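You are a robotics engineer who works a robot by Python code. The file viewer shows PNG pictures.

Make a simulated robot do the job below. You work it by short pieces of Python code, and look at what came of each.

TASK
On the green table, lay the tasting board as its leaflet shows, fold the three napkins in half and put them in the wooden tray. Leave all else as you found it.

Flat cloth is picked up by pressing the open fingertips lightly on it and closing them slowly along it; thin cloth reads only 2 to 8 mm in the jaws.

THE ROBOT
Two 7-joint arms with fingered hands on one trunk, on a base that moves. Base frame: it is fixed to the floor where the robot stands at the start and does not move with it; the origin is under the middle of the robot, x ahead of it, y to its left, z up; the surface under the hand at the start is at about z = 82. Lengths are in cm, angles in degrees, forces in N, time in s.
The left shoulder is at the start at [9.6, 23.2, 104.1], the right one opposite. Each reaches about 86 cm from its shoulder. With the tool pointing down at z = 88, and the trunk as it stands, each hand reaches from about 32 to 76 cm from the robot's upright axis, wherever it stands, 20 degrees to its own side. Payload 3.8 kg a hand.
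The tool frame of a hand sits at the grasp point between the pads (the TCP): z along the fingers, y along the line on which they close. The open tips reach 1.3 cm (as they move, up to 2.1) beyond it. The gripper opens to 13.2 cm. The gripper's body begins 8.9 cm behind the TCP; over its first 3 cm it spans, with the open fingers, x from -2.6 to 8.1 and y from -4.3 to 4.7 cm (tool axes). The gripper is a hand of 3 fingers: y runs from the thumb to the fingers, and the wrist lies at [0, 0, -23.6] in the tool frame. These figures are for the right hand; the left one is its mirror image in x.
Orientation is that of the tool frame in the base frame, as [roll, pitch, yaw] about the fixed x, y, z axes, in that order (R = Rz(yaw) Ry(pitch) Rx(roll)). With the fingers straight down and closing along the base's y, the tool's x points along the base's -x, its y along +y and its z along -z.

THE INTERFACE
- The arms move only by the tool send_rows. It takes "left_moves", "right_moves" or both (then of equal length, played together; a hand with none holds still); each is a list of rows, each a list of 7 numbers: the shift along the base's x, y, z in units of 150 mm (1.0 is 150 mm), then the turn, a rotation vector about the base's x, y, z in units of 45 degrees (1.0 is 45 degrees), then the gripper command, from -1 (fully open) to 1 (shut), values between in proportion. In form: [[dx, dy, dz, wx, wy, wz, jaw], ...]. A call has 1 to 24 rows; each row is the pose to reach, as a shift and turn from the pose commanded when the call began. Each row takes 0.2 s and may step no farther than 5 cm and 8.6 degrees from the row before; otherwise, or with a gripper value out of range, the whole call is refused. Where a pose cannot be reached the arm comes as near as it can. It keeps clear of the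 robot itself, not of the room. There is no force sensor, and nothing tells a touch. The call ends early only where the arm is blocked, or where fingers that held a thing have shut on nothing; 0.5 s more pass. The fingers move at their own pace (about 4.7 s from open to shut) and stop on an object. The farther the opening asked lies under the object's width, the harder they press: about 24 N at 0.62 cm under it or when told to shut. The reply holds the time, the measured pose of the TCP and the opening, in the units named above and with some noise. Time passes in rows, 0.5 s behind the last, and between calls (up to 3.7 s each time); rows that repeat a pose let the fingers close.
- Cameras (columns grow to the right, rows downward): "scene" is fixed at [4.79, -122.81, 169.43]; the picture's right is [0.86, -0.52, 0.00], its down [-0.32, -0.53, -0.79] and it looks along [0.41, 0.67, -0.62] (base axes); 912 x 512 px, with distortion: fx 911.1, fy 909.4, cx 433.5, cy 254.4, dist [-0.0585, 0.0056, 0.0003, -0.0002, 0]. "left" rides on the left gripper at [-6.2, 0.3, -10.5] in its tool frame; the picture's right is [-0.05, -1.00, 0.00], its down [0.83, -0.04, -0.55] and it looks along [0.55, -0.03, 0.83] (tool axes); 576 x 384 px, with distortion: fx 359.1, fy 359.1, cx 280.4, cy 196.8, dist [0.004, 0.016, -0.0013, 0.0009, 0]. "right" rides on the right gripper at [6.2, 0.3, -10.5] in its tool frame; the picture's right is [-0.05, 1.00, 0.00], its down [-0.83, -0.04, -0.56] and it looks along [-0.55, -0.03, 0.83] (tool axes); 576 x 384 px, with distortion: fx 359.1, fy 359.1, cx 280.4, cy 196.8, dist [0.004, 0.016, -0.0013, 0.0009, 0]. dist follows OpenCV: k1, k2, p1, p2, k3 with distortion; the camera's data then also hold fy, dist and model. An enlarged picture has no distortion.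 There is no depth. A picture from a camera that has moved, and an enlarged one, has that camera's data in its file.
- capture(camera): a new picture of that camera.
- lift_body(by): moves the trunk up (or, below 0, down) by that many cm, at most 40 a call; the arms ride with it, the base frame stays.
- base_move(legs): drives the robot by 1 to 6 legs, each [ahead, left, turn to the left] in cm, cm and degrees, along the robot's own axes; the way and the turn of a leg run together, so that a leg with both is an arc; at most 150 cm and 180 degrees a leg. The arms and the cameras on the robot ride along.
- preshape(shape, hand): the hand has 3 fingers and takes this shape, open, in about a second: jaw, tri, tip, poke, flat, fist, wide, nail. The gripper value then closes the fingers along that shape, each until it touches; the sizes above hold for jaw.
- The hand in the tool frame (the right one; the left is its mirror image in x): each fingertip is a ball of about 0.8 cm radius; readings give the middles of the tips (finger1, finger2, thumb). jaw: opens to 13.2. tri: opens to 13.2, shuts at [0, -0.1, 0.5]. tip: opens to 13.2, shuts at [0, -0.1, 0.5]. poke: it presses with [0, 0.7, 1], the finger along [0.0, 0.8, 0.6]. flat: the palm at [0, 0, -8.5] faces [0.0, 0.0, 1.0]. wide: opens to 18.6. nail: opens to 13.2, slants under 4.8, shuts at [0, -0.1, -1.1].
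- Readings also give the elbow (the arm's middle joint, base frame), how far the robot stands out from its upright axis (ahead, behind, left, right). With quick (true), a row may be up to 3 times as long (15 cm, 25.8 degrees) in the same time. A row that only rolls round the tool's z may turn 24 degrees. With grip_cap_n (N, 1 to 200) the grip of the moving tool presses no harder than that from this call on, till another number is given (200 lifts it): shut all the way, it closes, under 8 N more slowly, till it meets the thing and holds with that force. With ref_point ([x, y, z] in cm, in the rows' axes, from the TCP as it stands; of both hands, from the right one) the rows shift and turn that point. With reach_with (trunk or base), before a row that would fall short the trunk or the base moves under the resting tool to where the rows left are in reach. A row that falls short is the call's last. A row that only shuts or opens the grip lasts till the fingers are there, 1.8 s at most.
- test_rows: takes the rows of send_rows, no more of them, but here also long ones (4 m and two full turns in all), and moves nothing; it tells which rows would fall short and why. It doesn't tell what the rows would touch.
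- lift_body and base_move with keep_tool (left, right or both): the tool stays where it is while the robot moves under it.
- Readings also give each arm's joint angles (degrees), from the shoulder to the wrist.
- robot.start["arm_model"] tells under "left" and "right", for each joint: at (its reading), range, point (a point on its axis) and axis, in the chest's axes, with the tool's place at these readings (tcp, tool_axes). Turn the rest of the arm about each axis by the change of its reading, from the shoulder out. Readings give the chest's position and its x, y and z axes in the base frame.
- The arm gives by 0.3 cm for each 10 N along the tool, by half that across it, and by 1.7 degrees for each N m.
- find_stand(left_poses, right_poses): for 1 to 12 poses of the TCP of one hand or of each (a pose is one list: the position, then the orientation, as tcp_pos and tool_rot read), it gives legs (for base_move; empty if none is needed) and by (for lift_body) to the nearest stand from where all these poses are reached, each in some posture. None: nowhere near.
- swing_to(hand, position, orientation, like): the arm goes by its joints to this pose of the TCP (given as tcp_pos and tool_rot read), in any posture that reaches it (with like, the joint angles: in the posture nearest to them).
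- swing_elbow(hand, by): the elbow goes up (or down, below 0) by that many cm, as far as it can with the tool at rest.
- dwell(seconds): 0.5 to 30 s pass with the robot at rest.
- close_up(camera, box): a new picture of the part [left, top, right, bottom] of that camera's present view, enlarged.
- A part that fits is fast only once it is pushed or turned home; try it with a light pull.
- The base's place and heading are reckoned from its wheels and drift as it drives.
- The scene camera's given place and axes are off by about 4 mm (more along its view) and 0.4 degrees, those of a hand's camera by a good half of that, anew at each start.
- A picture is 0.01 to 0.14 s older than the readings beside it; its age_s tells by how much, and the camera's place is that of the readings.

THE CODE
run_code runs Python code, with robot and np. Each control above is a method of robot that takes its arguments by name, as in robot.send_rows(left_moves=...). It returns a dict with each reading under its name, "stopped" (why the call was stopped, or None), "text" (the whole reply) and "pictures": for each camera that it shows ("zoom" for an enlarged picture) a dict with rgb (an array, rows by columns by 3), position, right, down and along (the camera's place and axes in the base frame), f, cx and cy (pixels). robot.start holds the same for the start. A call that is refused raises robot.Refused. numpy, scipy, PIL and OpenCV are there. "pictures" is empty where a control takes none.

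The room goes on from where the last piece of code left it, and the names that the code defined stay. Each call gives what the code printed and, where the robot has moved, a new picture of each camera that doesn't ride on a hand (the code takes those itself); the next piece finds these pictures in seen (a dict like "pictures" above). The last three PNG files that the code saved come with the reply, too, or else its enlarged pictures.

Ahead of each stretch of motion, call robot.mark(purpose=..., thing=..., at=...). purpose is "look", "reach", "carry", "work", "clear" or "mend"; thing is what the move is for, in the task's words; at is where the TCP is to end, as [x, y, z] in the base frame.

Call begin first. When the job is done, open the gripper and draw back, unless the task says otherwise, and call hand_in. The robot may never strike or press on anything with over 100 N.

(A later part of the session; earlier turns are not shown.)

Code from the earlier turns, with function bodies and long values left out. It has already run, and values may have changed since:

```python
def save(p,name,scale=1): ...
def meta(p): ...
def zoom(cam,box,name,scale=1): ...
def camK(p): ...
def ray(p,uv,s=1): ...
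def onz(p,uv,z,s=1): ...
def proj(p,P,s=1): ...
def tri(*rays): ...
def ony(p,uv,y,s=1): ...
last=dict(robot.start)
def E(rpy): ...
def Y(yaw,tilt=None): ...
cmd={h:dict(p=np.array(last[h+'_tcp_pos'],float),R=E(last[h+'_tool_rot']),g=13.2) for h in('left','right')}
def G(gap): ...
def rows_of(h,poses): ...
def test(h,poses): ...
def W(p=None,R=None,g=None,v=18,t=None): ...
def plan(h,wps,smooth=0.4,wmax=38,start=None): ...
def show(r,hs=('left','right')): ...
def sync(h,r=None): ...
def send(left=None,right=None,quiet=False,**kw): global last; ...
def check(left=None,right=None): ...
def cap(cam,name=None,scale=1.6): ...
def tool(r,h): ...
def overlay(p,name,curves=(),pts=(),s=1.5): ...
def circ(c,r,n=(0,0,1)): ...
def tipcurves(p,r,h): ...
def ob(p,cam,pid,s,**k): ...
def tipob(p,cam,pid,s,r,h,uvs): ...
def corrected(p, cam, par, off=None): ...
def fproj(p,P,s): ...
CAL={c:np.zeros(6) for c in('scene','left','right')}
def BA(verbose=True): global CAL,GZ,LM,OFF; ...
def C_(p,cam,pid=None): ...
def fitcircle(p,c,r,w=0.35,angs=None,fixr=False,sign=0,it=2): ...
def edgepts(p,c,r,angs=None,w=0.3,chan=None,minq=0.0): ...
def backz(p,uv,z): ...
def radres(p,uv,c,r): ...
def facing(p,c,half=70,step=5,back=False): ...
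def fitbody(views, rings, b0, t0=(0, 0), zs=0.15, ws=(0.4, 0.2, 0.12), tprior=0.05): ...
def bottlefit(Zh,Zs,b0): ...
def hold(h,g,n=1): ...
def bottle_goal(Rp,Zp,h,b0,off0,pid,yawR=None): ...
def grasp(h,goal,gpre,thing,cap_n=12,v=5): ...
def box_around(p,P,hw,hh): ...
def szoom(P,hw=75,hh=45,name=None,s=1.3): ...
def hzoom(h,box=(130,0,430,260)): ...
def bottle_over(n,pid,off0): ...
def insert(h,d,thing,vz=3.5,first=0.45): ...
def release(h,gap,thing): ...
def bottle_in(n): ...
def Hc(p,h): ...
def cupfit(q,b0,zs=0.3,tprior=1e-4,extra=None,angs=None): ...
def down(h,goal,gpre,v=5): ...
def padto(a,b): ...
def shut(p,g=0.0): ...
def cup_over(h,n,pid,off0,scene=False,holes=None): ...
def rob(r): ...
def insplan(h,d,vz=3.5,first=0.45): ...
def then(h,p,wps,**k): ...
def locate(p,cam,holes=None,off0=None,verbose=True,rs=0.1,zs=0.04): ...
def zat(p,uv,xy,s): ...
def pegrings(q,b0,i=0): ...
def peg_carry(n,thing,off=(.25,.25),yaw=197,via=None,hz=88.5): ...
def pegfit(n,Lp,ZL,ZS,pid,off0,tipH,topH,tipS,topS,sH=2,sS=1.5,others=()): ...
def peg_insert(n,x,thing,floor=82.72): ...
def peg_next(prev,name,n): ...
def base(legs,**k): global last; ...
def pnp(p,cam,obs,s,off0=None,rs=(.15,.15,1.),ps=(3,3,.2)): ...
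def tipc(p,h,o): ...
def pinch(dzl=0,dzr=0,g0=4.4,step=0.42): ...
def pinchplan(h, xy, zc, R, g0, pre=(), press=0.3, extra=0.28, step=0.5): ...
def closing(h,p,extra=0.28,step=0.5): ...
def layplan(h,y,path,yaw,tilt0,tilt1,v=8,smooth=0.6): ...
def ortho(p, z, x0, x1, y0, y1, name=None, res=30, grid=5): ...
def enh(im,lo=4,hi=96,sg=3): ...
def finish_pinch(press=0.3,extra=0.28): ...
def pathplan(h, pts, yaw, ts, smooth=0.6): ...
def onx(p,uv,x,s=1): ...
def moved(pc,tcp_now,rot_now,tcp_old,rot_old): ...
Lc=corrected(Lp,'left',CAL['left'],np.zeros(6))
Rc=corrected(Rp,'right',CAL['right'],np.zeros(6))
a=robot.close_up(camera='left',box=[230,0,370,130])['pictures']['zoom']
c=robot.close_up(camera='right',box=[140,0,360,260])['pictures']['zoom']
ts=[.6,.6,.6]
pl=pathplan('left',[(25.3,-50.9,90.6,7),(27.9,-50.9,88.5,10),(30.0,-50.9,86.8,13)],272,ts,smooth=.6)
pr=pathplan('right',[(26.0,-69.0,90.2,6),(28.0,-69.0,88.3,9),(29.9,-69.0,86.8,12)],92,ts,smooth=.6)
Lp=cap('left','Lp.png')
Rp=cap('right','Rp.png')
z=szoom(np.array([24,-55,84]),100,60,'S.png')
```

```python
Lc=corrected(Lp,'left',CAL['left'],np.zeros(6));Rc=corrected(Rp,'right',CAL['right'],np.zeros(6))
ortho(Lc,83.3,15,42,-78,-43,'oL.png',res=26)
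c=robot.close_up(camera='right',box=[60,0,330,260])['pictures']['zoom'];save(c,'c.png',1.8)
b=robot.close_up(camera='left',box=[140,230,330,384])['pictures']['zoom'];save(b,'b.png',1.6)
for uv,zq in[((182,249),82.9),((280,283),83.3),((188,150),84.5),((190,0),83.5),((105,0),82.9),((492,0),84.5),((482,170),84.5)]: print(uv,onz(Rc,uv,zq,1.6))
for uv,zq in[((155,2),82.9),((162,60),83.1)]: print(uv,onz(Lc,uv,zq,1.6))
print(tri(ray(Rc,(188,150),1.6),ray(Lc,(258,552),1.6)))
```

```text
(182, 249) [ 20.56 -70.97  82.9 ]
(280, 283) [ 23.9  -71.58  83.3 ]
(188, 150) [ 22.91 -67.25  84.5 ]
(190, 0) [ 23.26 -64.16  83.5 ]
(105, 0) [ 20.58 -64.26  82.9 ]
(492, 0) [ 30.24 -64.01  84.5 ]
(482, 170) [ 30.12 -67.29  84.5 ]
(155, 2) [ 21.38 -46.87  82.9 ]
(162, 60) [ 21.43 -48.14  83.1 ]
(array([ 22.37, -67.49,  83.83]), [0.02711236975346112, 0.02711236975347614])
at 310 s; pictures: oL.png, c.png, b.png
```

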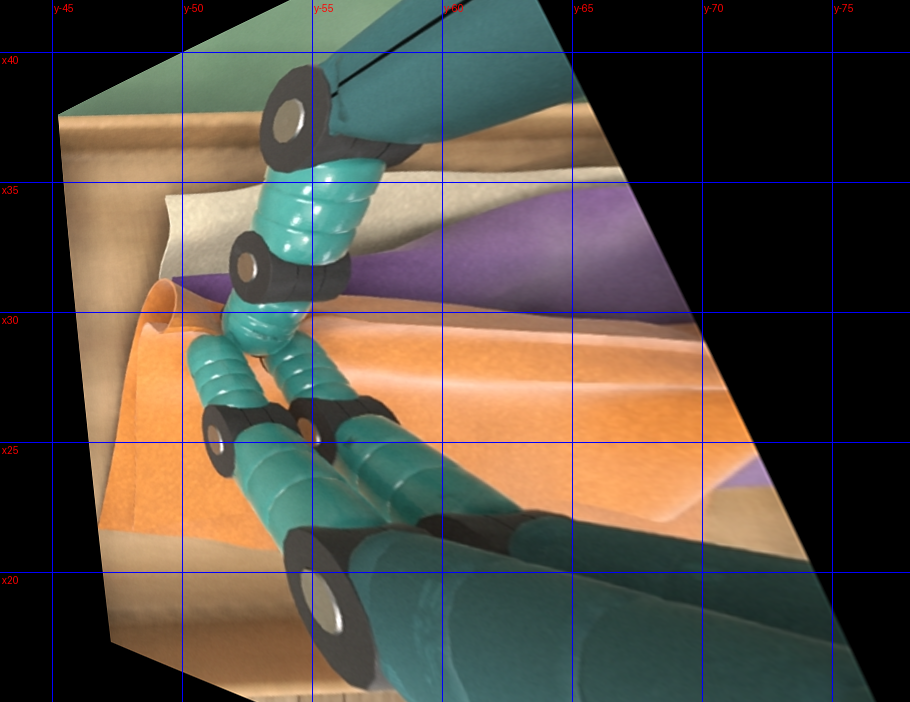

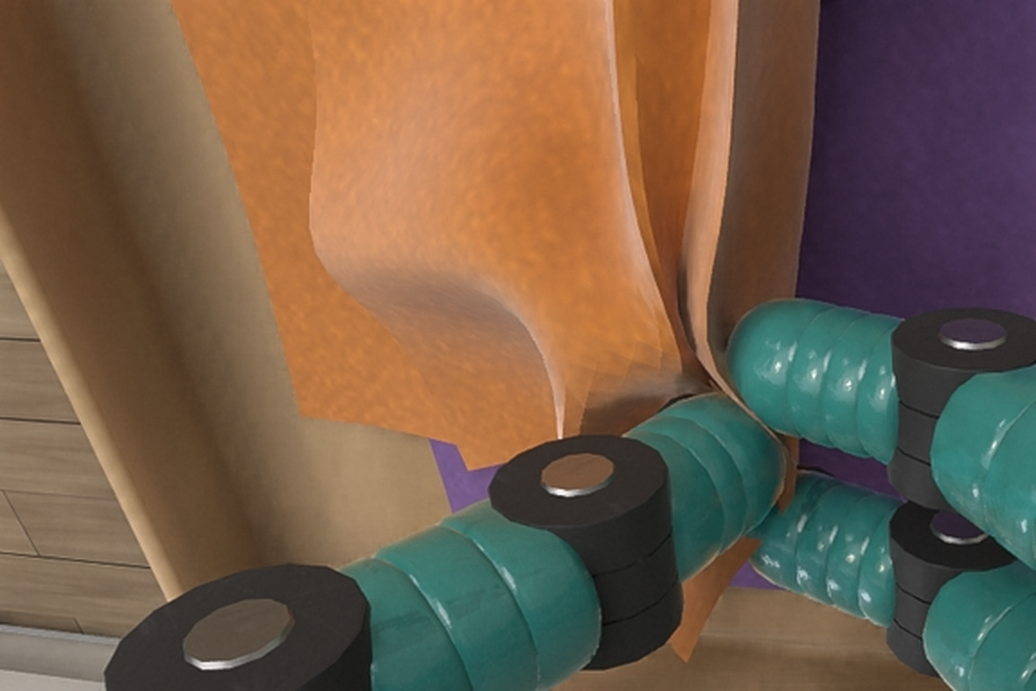

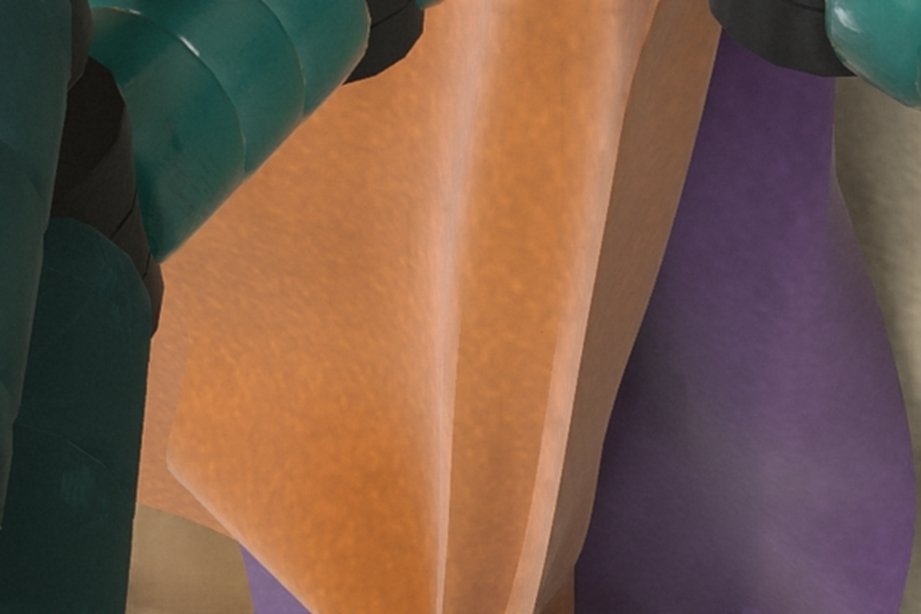

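```python
pl=pathplan('left',[(31.8,-50.9,85.9,18)],272,[.8],smooth=.4)
pr=pathplan('right',[(31.6,-69.0,86.2,17)],92,[.8],smooth=.4)
robot.mark(purpose='carry',thing='orange napkin',at=[31.7,-60,86])
print(check(pl,pr))
r=send(pl,pr)
Lp0=cap('left');Rp0=cap('right','R0.png')
pl=hold('left',2.3)+plan('left',[W((33.0,-50.9,86.3),g=2.5,t=.4),W((34.2,-50.9,87.8),t=.4),W((31,-50,95),Y(272,(0,2,0)),g=4,t=.8)],start=dict(cmd['left'],g=2.3))
pr=hold('right',2.3)+plan('right',[W((32.8,-69,86.7),g=2.5,t=.4),W((34.0,-68.9,88.1),t=.4),W((30.5,-66.8,95),Y(92,(0,2,0)),g=4,t=.8)],start=dict(cmd['right'],g=2.3))
print(len(pl),len(pr),check(pl,pr))
robot.mark(purpose='clear',thing='orange napkin',at=[30.8,-58.4,95])
r=send(pl,pr)
Lp=cap('left','Lp.png');Rp=cap('right','Rp.png')
```

```text
True
t 311.9 stopped: None
  left [31.76, -50.92, 85.83] [162.1, 0.7, -88.1] gap 0.53 err [-0.04 -0.02 -0.07] q [130.7, 28.1, -87.3, 58.9, -60.0, 96.4, 60.9]
  right [31.59, -69.02, 86.23] [-162.8, -0.4, 91.9] gap 0.46 err [-0.01 -0.02  0.03] q [116.0, 64.6, -73.2, 84.1, 109.0, -105.0, 45.6]
11 11 True
t 315.1 stopped: None
  left [31.01, -49.93, 94.95] [178.0, 0.2, -88.0] gap 3.99 err [ 0.01  0.07 -0.05] q [142.6, 37.9, -87.5, 77.3, -63.6, 91.7, 71.5]
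  right [30.51, -66.8, 95.05] [-178.0, -0.1, 92.0] gap 3.96 err [ 0.01 -0.    0.05] q [125.0, 70.5, -68.9, 97.9, 107.5, -103.2, 56.0]
at 315 s; pictures: scene, R0.png, Lp.png, Rp.png
```

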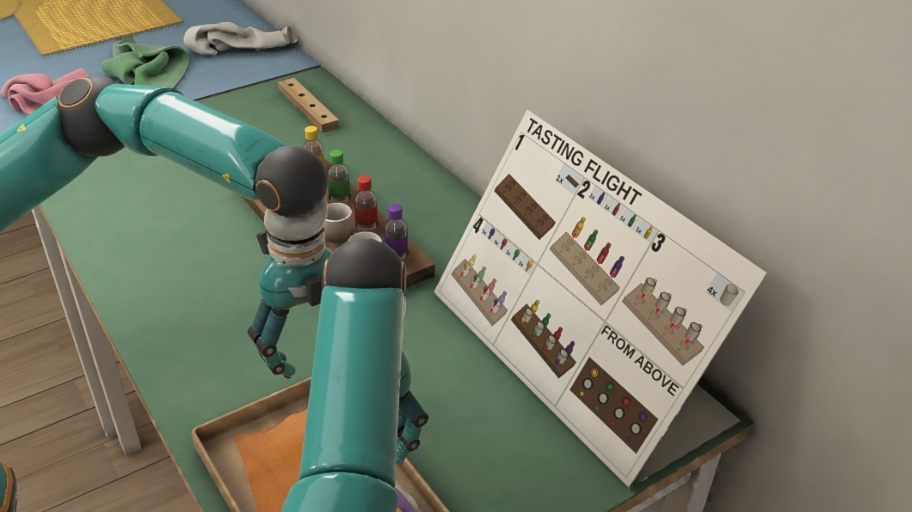

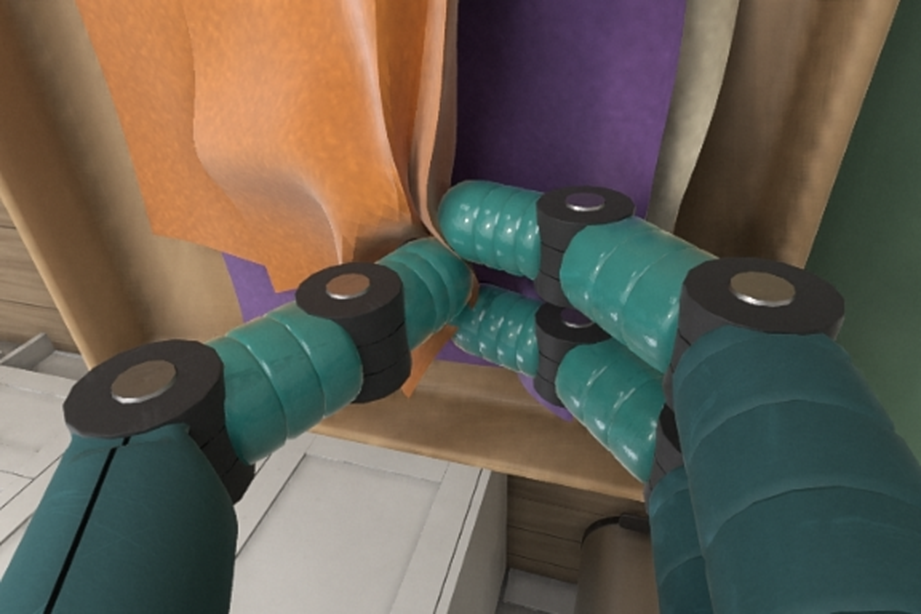

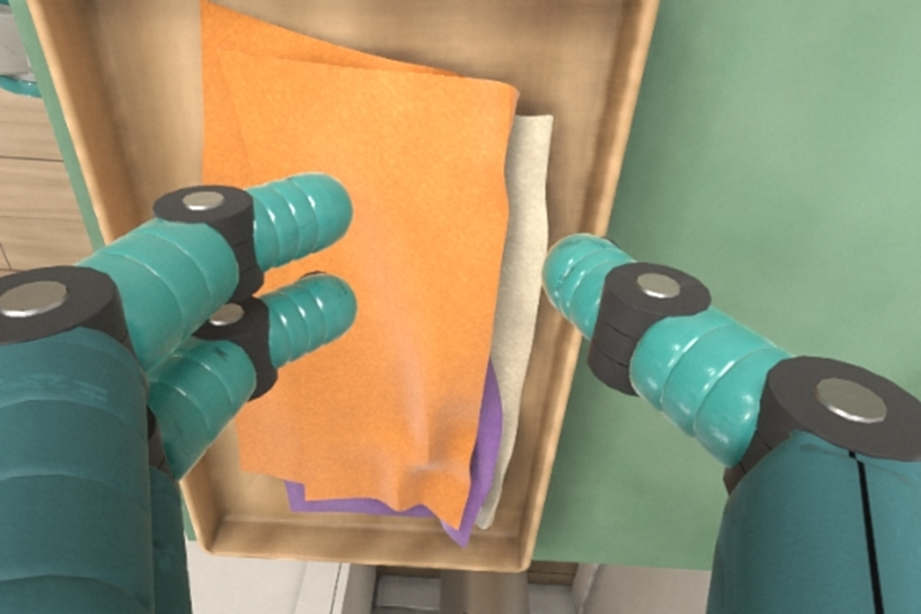

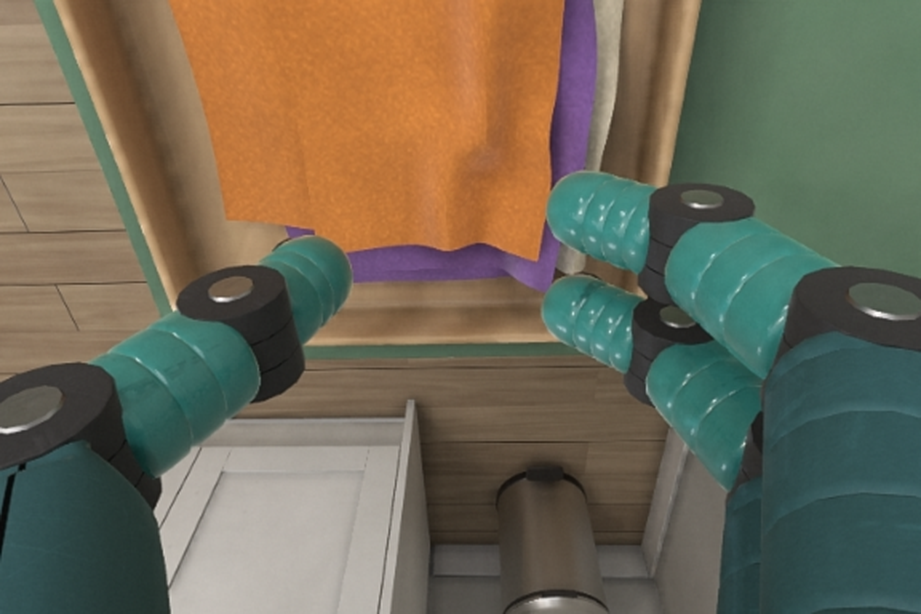

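```python
Lc=corrected(Lp,'left',CAL['left'],np.zeros(6));Rc=corrected(Rp,'right',CAL['right'],np.zeros(6))
ortho(Lc,83.5,15,42,-78,-43,'oL.png',res=26)
c=robot.close_up(camera='right',box=[90,0,390,200])['pictures']['zoom'];save(c,'c.png',1.8)
b=robot.close_up(camera='left',box=[130,220,330,355])['pictures']['zoom'];save(b,'b.png',1.8)
for uv,zq in[((201,0),82.9),((219,50),83.1),((518,90),85),((241,469),82.9),((305,499),83.4),((459,529),85)]: print('L',uv,onz(Lc,uv,zq,1.6))
print('bot',tri(ray(Lc,(241,469),1.6),ray(Rc,(226,219),1.6)),'fold',tri(ray(Lc,(459,529),1.6),ray(Rc,(539,261),1.6)),'ruck',tri(ray(Lc,(400,511),1.6),ray(Rc,(450,252),1.6)))
```

```text
L (201, 0) [ 21.7  -46.66  82.9 ]
L (219, 50) [ 22.18 -48.17  83.1 ]
L (518, 90) [ 32.87 -48.11  85.  ]
L (241, 469) [ 20.34 -70.7   82.9 ]
L (305, 499) [ 24.08 -72.25  83.4 ]
L (459, 529) [ 33.15 -71.65  85.  ]
bot (array([ 20.27, -70.95,  82.68]), [0.031656885491499, 0.03165688549149354]) fold (array([ 33.35, -71.56,  85.09]), [0.2012127373529404, 0.20121273735295703]) ruck (array([ 29.87, -71.75,  84.06]), [0.1356387619146073, 0.13563876191461005])
at 315 s; pictures: oL.png, c.png, b.png
```

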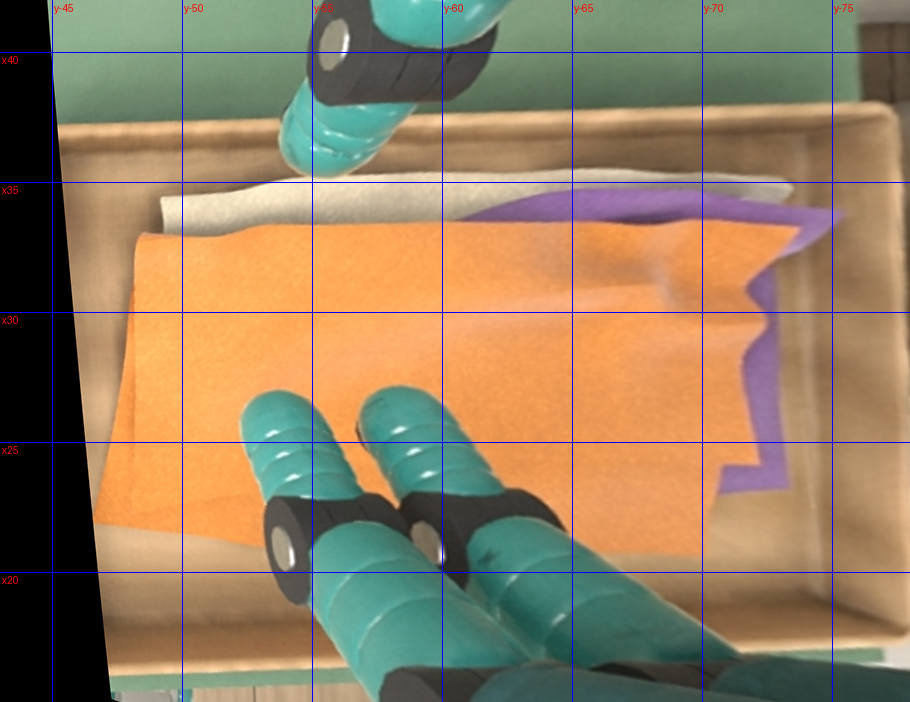

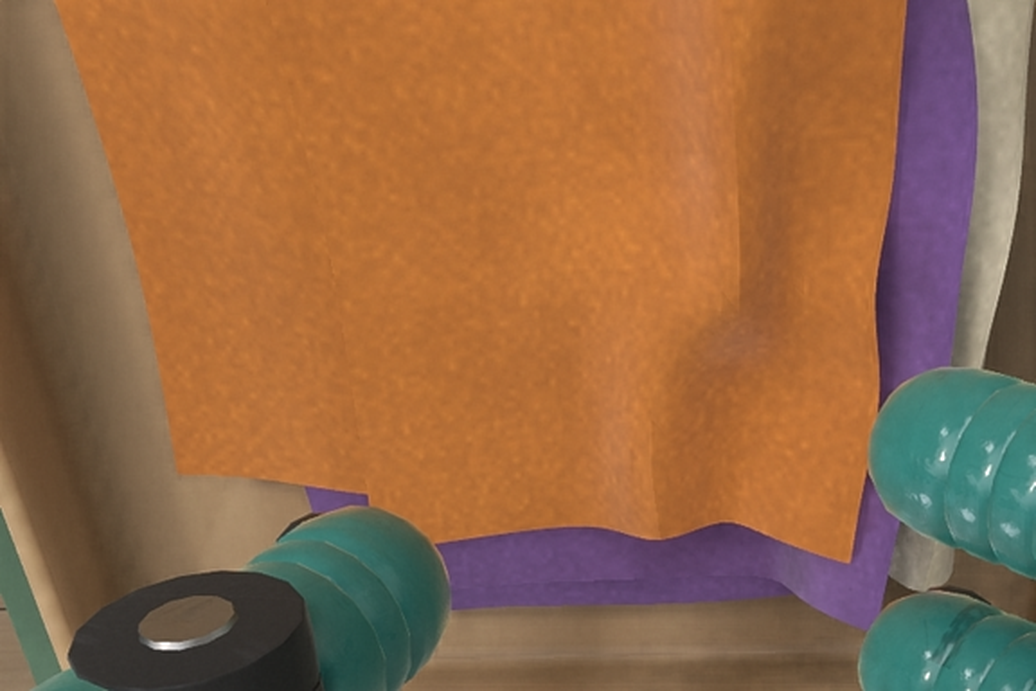

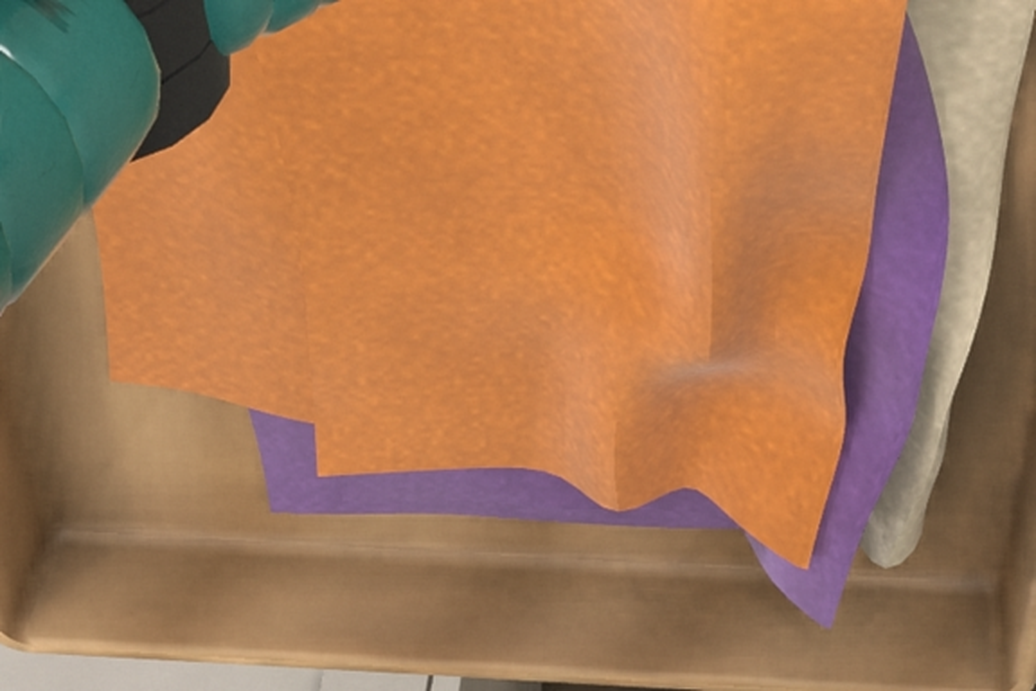

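```python
Rt=E(last['right_tool_rot']);pt=np.array(last['right_tcp_pos'])
def intool(pc,uv,xt,s=1.6):
    c,v=ray(pc,uv,s);c=Rt.inv().apply(c-pt);v=Rt.inv().apply(v);return c+v*(xt-c[0])/v[0]
for xt in(0.9,1.1,1.3):
    print(xt,'thumb knuckle',intool(Rc,(231,289),xt),'edge',intool(Rc,(179,295),xt),'2nd',intool(Rc,(20,408),xt),'finger knuckle',intool(Rc,(701,199),xt+1.2))
print(last['right_fingertips'])
for uv in[(160,300),(130,230),(75,100),(170,305),(140,225),(300,343),(540,340)]: print(uv,onz(Rc,uv,84.8,1.6))
for uv in[(215,553),(190,490),(225,548),(350,555),(350,563)]: print(uv,onz(Lc,uv,84.8,1.6))
c=robot.close_up(camera='right',box=[20,40,260,260])['pictures']['zoom'];save(c,'c.png',1.6)
```

```text
0.9 thumb knuckle [ 0.9  -3.96 -1.29] edge [ 0.9  -4.85 -1.43] 2nd [ 0.9 -5.9 -4.3] finger knuckle [ 2.1   4.28 -0.99]
1.1 thumb knuckle [ 1.1  -3.8  -1.64] edge [ 1.1  -4.65 -1.77] 2nd [ 1.1  -5.67 -4.52] finger knuckle [ 2.3   4.07 -1.45]
1.3 thumb knuckle [ 1.3  -3.63 -1.98] edge [ 1.3  -4.46 -2.11] 2nd [ 1.3  -5.43 -4.75] finger knuckle [ 2.5   3.87 -1.91]
[[1.2, 2.87, 0.56], [-1.17, 2.8, 0.52], [0.03, -2.86, 0.41]]
(160, 300) [ 17.55 -73.76  84.8 ]
(130, 230) [ 17.32 -70.48  84.8 ]
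(75, 100) [ 17.03 -65.54  84.8 ]
(170, 305) [ 17.91 -74.01  84.8 ]
(140, 225) [ 17.8  -70.26  84.8 ]
(300, 343) [ 23.26 -75.97  84.8 ]
(540, 340) [ 33.92 -75.65  84.8 ]
(215, 553) [ 18.81 -76.14  84.8 ]
(190, 490) [ 18.22 -70.5   84.8 ]
(225, 548) [ 19.48 -75.56  84.8 ]
(350, 555) [ 26.96 -75.24  84.8 ]
(350, 563) [ 26.95 -76.04  84.8 ]
at 315 s; pictures: c.png
```

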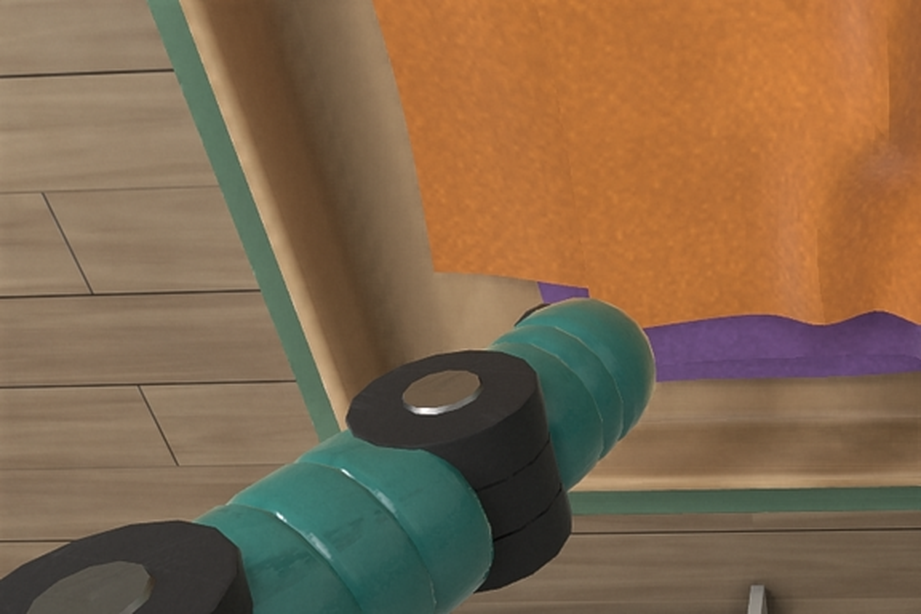

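```python
def twopt(T,F,y,yaw=91):
    T=np.array(T);F=np.array(F);d=np.linalg.norm(F-T)
    tl=-(np.degrees(np.arctan2(F[1]-T[1],F[0]-T[0]))+np.degrees(0.13/d))
    R=Y(yaw,(0,tl,0));m=(T+F)/2
    p=np.array([m[0],y,m[1]])-R.apply([0,0,0.47])
    return p,R,d-1.62
s0=twopt((21.1,83.52),(26.5,84.47),-69.55);s1=twopt((21.1,83.52),(25.45,84.38),-69.55);s2=twopt((21.1,83.52),(24.35,84.27),-69.55)
print(s0,s2)
pr=plan('right',[W(s0[0]+[0,0,2.2],s0[1],s0[2],v=11),W(s0[0],v=3)])
pr=pr+plan('right',[W(s1[0],s1[1],s1[2],t=.6),W(s2[0],s2[1],s2[2],t=.6)],smooth=.2,start=dict(p=s0[0],R=s0[1],g=s0[2]))
print(len(pr),check(None,pr))
robot.mark(purpose='work',thing='orange napkin',at=[float(v) for v in s2[0]])
r=send(None,pr);print(r['right_fingertips'])
Lp=cap('left','Lp.png');Rp=cap('right','Rp.png')
```

```text
(array([ 23.71, -69.55,  84.46]), Rotation.from_matrix(array([[-0.02,  0.98,  0.2 ],
                            [ 1.  ,  0.02,  0.  ],
                            [-0.  ,  0.2 , -0.98]])), np.float64(3.8629280498653262)) (array([ 22.6 , -69.55,  84.35]), Rotation.from_matrix(array([[-0.02,  0.96,  0.26],
                            [ 1.  ,  0.02, -0.  ],
                            [-0.  ,  0.26, -0.96]])), np.float64(1.7154160160315834))
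18 True
t 319.1 stopped: None
  right [22.6, -69.52, 84.33] [164.8, 0.2, 90.9] gap 1.29 err [-0.    0.03 -0.02] q [111.3, 89.2, -70.7, 138.0, 85.8, -81.2, 75.2]
[[1.22, 0.99, 0.31], [-1.13, 1.04, 0.34], [0.03, -0.91, 0.18]]
at 319 s; pictures: scene, Lp.png, Rp.png
```

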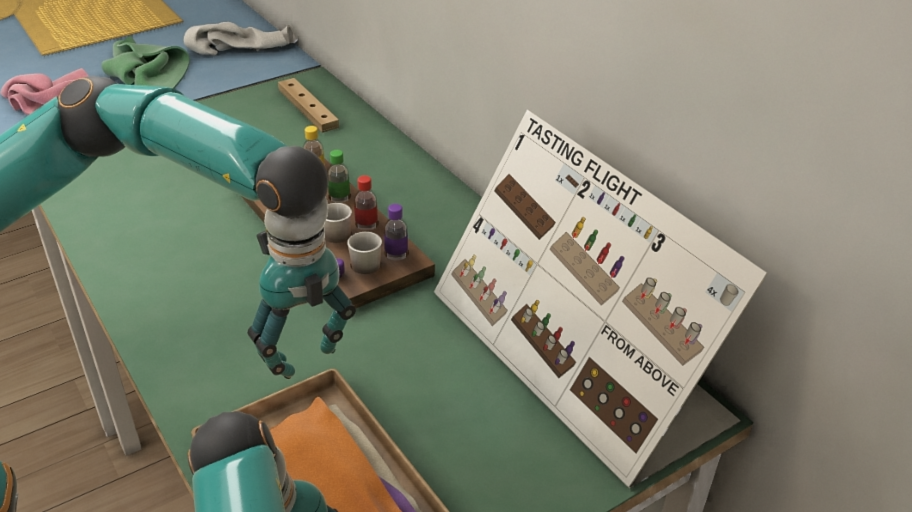

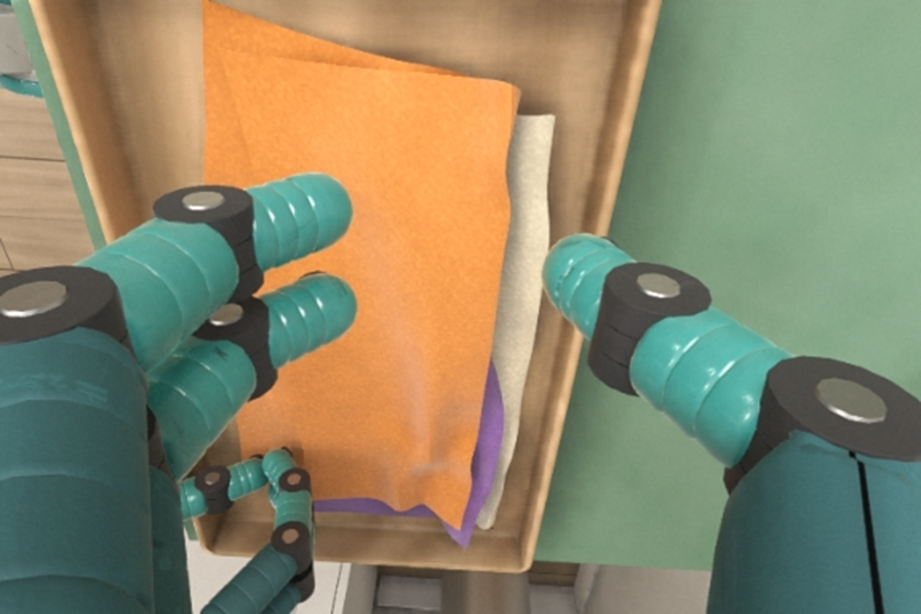

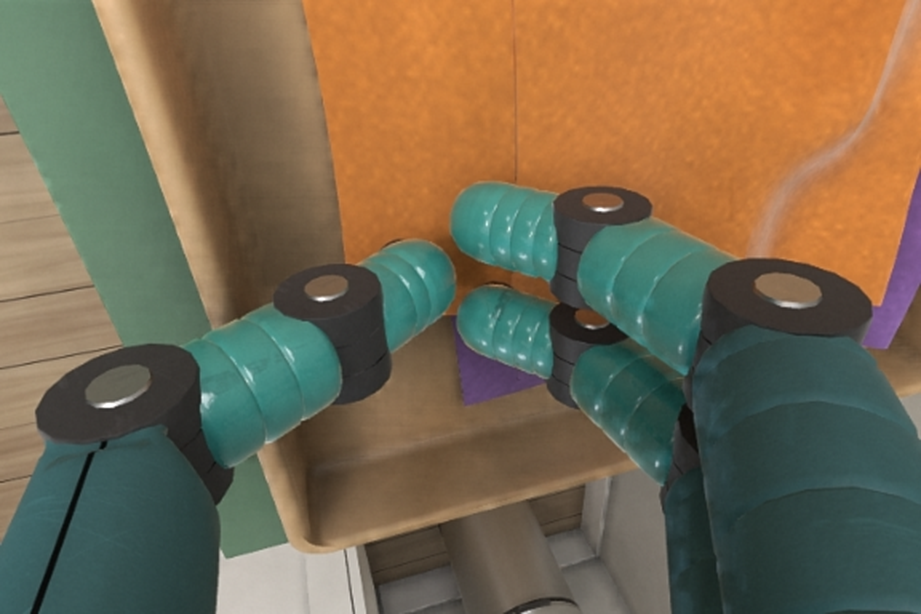

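```python
Rc_old=Rc;Rz=corrected(c,'right',CAL['right'],np.zeros(6))
Rn=corrected(Rp,'right',CAL['right'],np.zeros(6))
def line_hit(pa,uva,uvb,sa,pb,uv,sb):
    c0,v0=ray(pa,uva,sa);_,v1=ray(pa,uvb,sa);n=np.cross(v0,v1);c1,v=ray(pb,uv,sb);return c1+v*((c0-c1)@n)/(v@n)
for uv in[(514,40),(516,170)]: print('top hem',line_hit(Rz,(560,130),(588,295),1.6,Rn,uv,1.6))
for uv in[(327,130),(344,255)]: print('bot hem',line_hit(Rz,(412,150),(434,272),1.6,Rn,uv,1.6))
print('fold corner',tri(ray(Rc_old,(539,261),1.6),ray(Rn,(880,305),1.6)))
print('purple notch',tri(ray(Rz,(537,282),1.6),ray(Rn,(456,316),1.6)))
Rt=E(last['right_tool_rot']);pt=np.array(last['right_tcp_pos'])
print([pt+Rt.apply(t) for t in last['right_fingertips']])
c2=robot.close_up(camera='left',box=[115,255,235,335])['pictures']['zoom'];save(c2,'a.png',1.6)
c3=robot.close_up(camera='right',box=[200,60,400,260])['pictures']['zoom'];save(c3,'b.png',1.6)
```

```text
top hem [ 24.19 -65.2   83.36]
top hem [ 24.26 -67.6   83.51]
bot hem [ 20.64 -66.59  82.83]
bot hem [ 20.6  -69.14  83.09]
fold corner (array([ 33.54, -71.67,  85.09]), [0.07738851285236846, 0.0773885128523629])
purple notch (array([ 22.99, -71.06,  83.21]), [0.04946935473045399, 0.04946935473044218])
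[array([ 23.62, -68.28,  84.29]), array([ 23.71, -70.63,  84.28]), array([ 21.77, -69.5 ,  83.92])]
at 319 s; pictures: a.png, b.png
```

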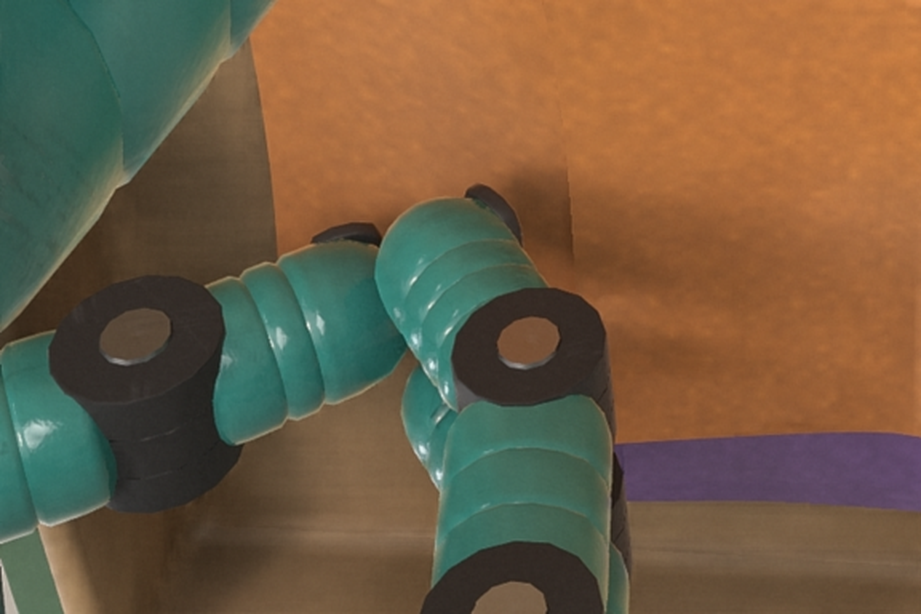

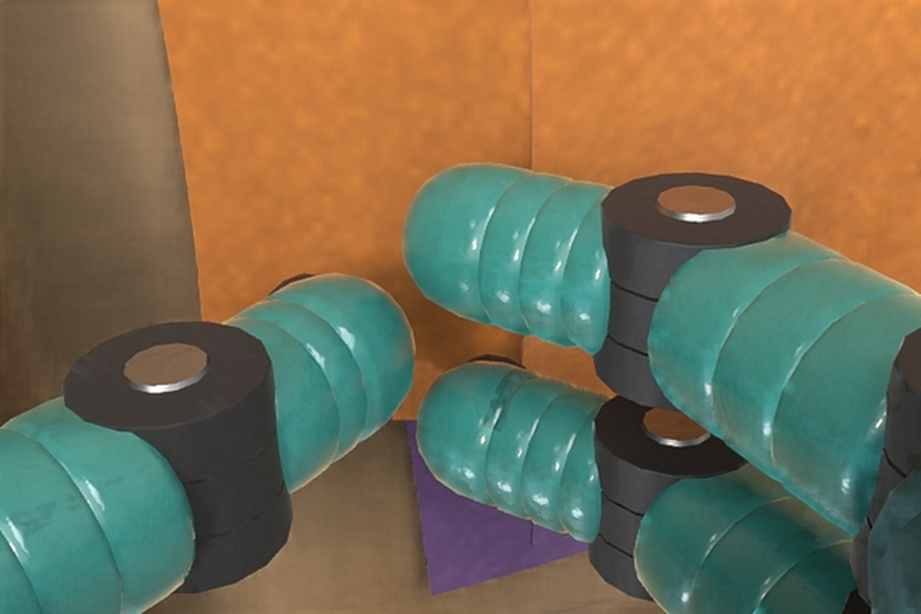

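```python
def twopt(T,F,y,yaw=91):
    T=np.array(T);F=np.array(F);d=np.linalg.norm(F-T)
    tl=-(np.degrees(np.arctan2(F[1]-T[1],F[0]-T[0]))+np.degrees(0.13/d))
    R=Y(yaw,(0,tl,0));m=(T+F)/2
    p=np.array([m[0],y,m[1]])-R.apply([0,0,0.125+0.062*d])
    return p,R,(d-0.1)/1.4
S=[twopt((21.35,83.5),(26.85-2.3*f,84.05-0.08*f),-69.55) for f in np.linspace(0,1,5)]
print([(s[0],round(s[2],2)) for s in S])
pr=plan('right',[W(cmd['right']['p']+[.2,0,.6],g=2.2,t=.3),W(S[0][0]+[0,0,.9],S[0][1],S[0][2],t=.6),W(S[0][0],v=2.5)],smooth=.2)
pr=pr+S[1:]
print(len(pr),check(None,pr))
robot.mark(purpose='mend',thing='orange napkin',at=[float(v) for v in S[-1][0]])
r=send(None,pr);print(r['right_fingertips'])
Rt=E(last['right_tool_rot']);pt=np.array(last['right_tcp_pos'])
print([pt+Rt.apply(t) for t in last['right_fingertips']])
Lp=cap('left','Lp.png');Rp=cap('right','Rp.png')
```

```text
[(array([ 24.04, -69.55,  84.24]), np.float64(3.88)), (array([ 23.76, -69.55,  84.19]), np.float64(3.47)), (array([ 23.47, -69.55,  84.15]), np.float64(3.06)), (array([ 23.18, -69.55,  84.1 ]), np.float64(2.65)), (array([ 22.89, -69.55,  84.05]), np.float64(2.24))]
12 True
t 321.9 stopped: None
  right [22.88, -69.55, 84.02] [169.5, 0.0, 91.0] gap 1.68 err [-0.01  0.   -0.03] q [114.2, 88.0, -73.7, 133.6, 90.9, -81.7, 71.6]
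[[1.23, 0.89, 0.05], [-1.2, 0.91, 0.09], [-0.01, -0.52, -0.28]]
[array([ 23.74, -68.3 ,  84.13]), array([ 23.81, -70.73,  84.1 ]), array([ 22.32, -69.57,  84.2 ])]
at 322 s; pictures: scene, Lp.png, Rp.png
```

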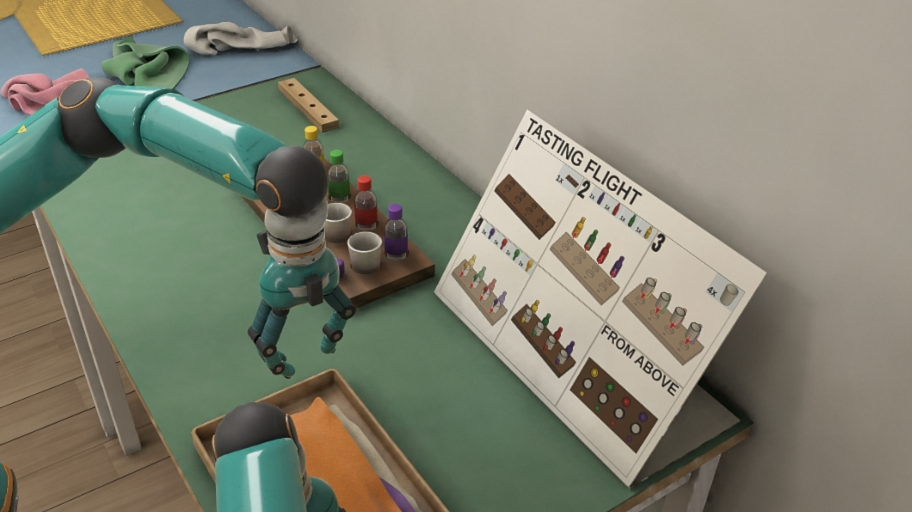

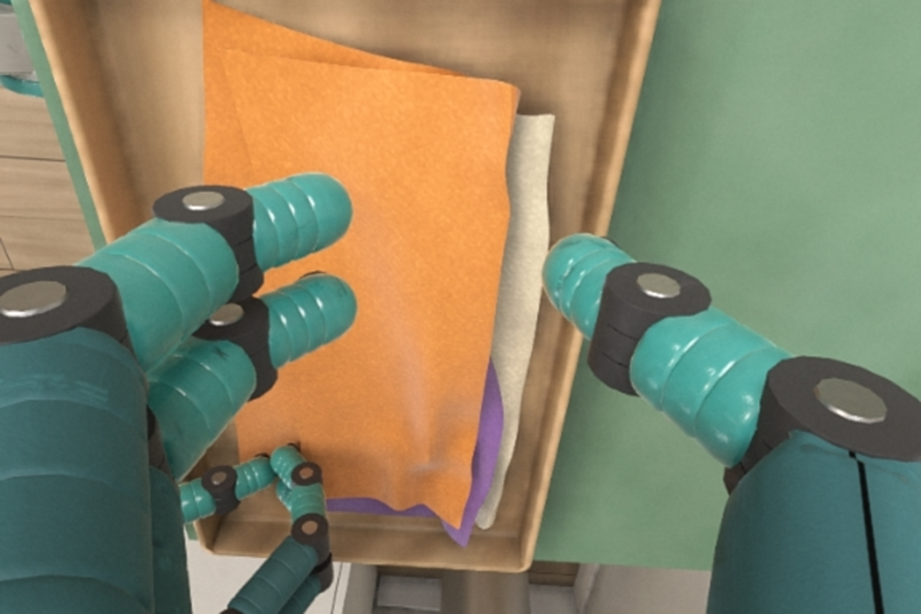

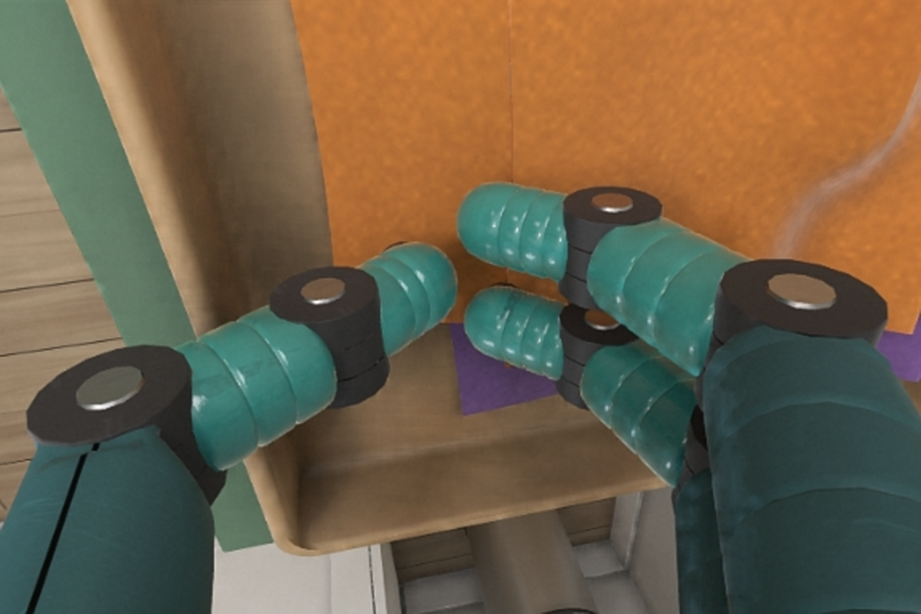

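```python
q=robot.capture(camera='right');print(q['text'])
c2=robot.close_up(camera='left',box=[125,255,225,322])['pictures']['zoom'];save(c2,'a.png',1.7)
c3=robot.close_up(camera='right',box=[200,60,400,260])['pictures']['zoom'];save(c3,'b.png',1.6)
Rn=corrected(Rp,'right',CAL['right'],np.zeros(6))
print([onz(Rn,uv,83.4,1.6) for uv in[(510,40),(512,170),(508,275),(503,365)]],[onz(Rn,uv,82.9,1.6) for uv in[(318,130),(333,260)]],onz(Rn,(464,414),82.9,1.6))
```

```text
taken
[array([ 24.17, -65.15,  83.4 ]), array([ 24.29, -67.49,  83.4 ]), array([ 24.27, -69.86,  83.4 ]), array([ 24.21, -72.39,  83.4 ])] [array([ 20.65, -66.55,  82.9 ]), array([ 20.54, -69.28,  82.9 ])] [ 23.31 -74.3   82.9 ]
at 322 s; pictures: a.png, b.png
```

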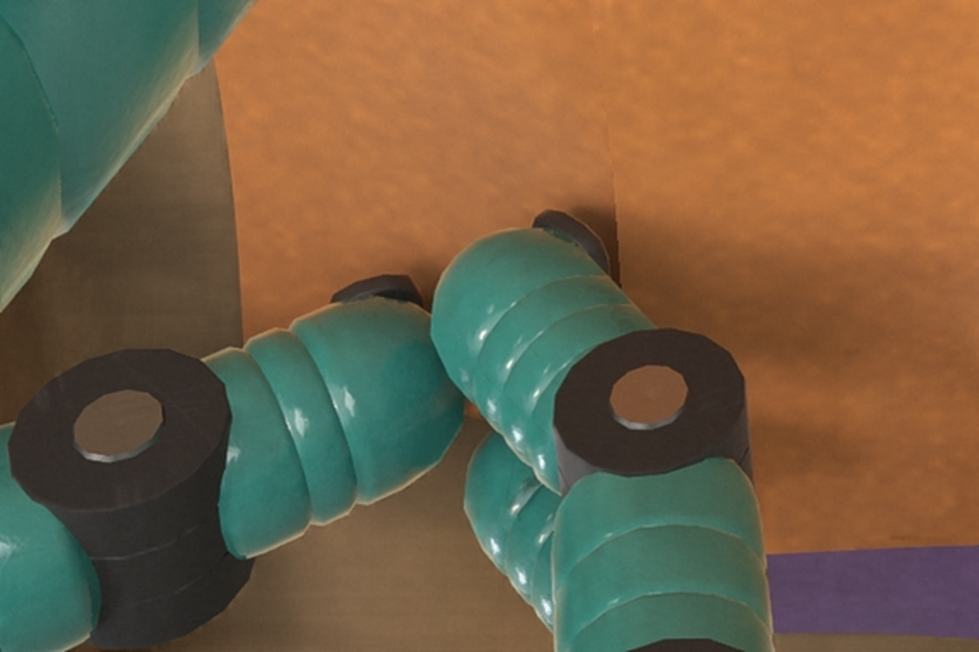

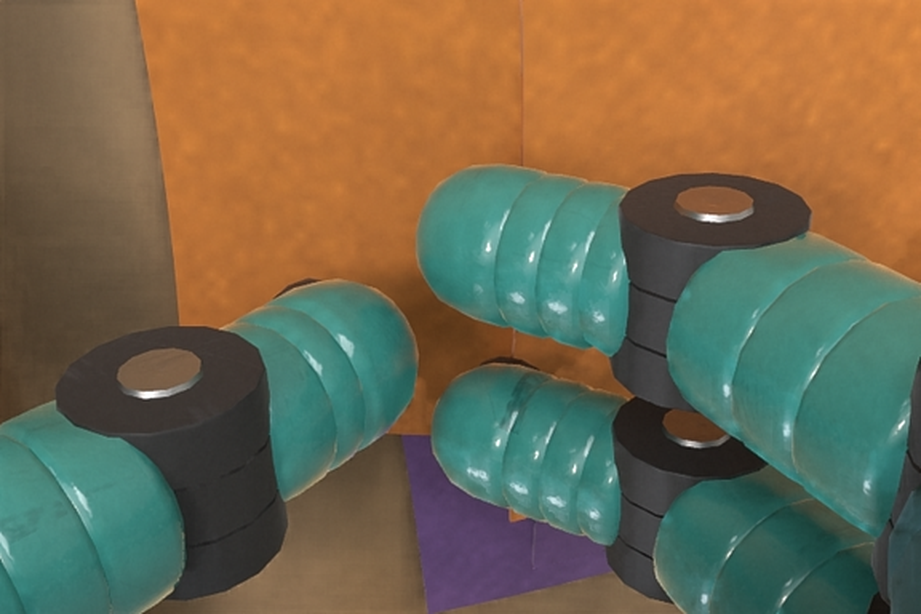

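```python
Rd=Y(91,(9,-6,0))
tip=np.array([-1.2,7.4,0.5])
def tcp_for(P): return np.array(P,float)-Rd.apply(tip)
A0=tcp_for((25.7,-71.7,83.15+0.8));A1=tcp_for((24.6,-71.7,83.05+0.8))
print(A0,A0+Rd.apply([1.2,7.4,.5]),A0+Rd.apply([0,-7.5,.4]))
print('table edge',[onz(Rn,uv,82,1.6) for uv in[(0,85),(100,290),(218,550)]])
cmd['right']['g']=1.9
pr=plan('right',[W(cmd['right']['p']+[0,0,3.6],g=3.2,t=.5),W(A0+[0.6,0,4.2],Rd,g=10.5),W(A0+[0,0,1.2],g=13.2),W(A0,v=2.5),W(A1,v=2.2)])
for p_,R_,g_ in pr[::3]: print(p_,round(g_,1),'thumb',p_+R_.apply([0,-(0.72*g_+0.05) if g_<4 else -(g_/2+.9),.4]))
print(len(pr),check(None,pr))
```

```text
[ 18.26 -70.66  83.84] [ 25.64 -69.33  84.32] [ 10.84 -70.67  82.64]
table edge [array([ 15.27, -65.61,  82.  ]), array([ 15.41, -69.85,  82.  ]), array([ 15.58, -79.34,  82.  ])]
[ 22.89 -69.55  84.42] 2.0 thumb [ 21.48 -69.58  83.75]
[ 22.73 -69.59  87.54] 3.4 thumb [ 20.32 -69.63  86.69]
[ 21.86 -69.83  87.75] 5.1 thumb [ 18.54 -69.87  86.79]
[ 20.96 -70.08  87.84] 6.7 thumb [ 16.82 -70.1   86.82]
[ 20.06 -70.33  87.92] 8.3 thumb [ 15.09 -70.34  86.87]
[ 19.16 -70.58  88.01] 10.0 thumb [ 13.36 -70.57  86.95]
[ 18.62 -70.66  86.82] 11.6 thumb [ 12.   -70.66  85.71]
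[ 18.29 -70.66  85.04] 13.1 thumb [ 10.94 -70.66  83.85]
[ 17.99 -70.66  83.84] 13.2 thumb [ 10.57 -70.67  82.64]
[ 17.16 -70.66  83.74] 13.2 thumb [  9.74 -70.67  82.54]
28 True
at 322 s; pictures: scene
```

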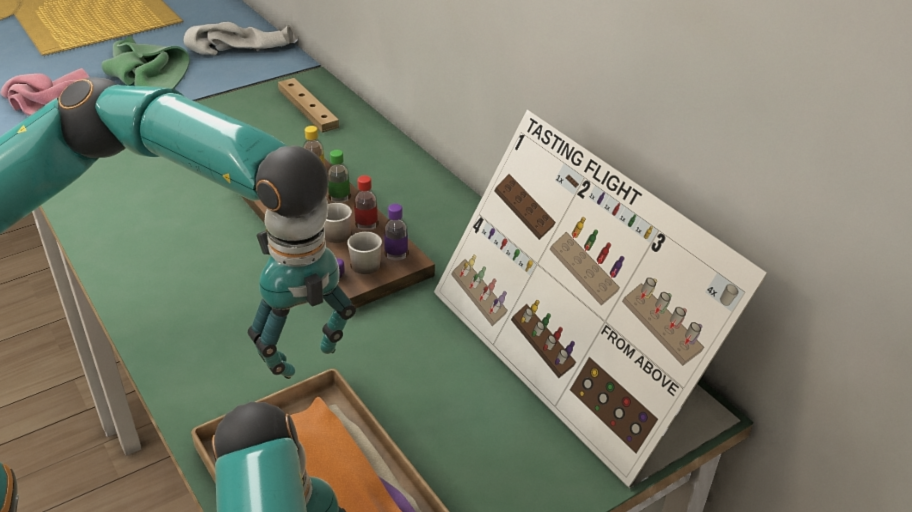

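```python
pr=plan('right',[W(cmd['right']['p']+[0,0,3.6],g=3.2,t=.5),W(A0+[0.6,0,4.2],Rd,g=11),W(A0+[0,0,0.9],g=13.2)])
robot.mark(purpose='mend',thing='orange napkin',at=[float(v) for v in A1])
r=send(None,pr);print(r['right_fingertips'])
Rt=E(last['right_tool_rot']);pt=np.array(last['right_tcp_pos'])
print([pt+Rt.apply(t) for t in last['right_fingertips']])
Rp=cap('right','Rp.png')
c2=robot.close_up(camera='left',box=[125,235,260,335])['pictures']['zoom'];save(c2,'a.png',1.6)
```

```text
t 326.8 stopped: None
  right [18.31, -70.65, 84.77] [174.0, -8.6, 91.2] gap 13.2 err [0.05 0.01 0.03] q [110.3, 99.8, -70.1, 138.2, 101.8, -74.1, 63.7]
[[1.17, 7.43, 0.52], [-1.22, 7.48, 0.45], [0.04, -7.49, 0.39]]
[array([ 25.73, -69.38,  85.2 ]), array([ 25.82, -71.75,  84.92]), array([ 10.9 , -70.59,  83.62])]
at 327 s; pictures: scene, Rp.png, a.png
```

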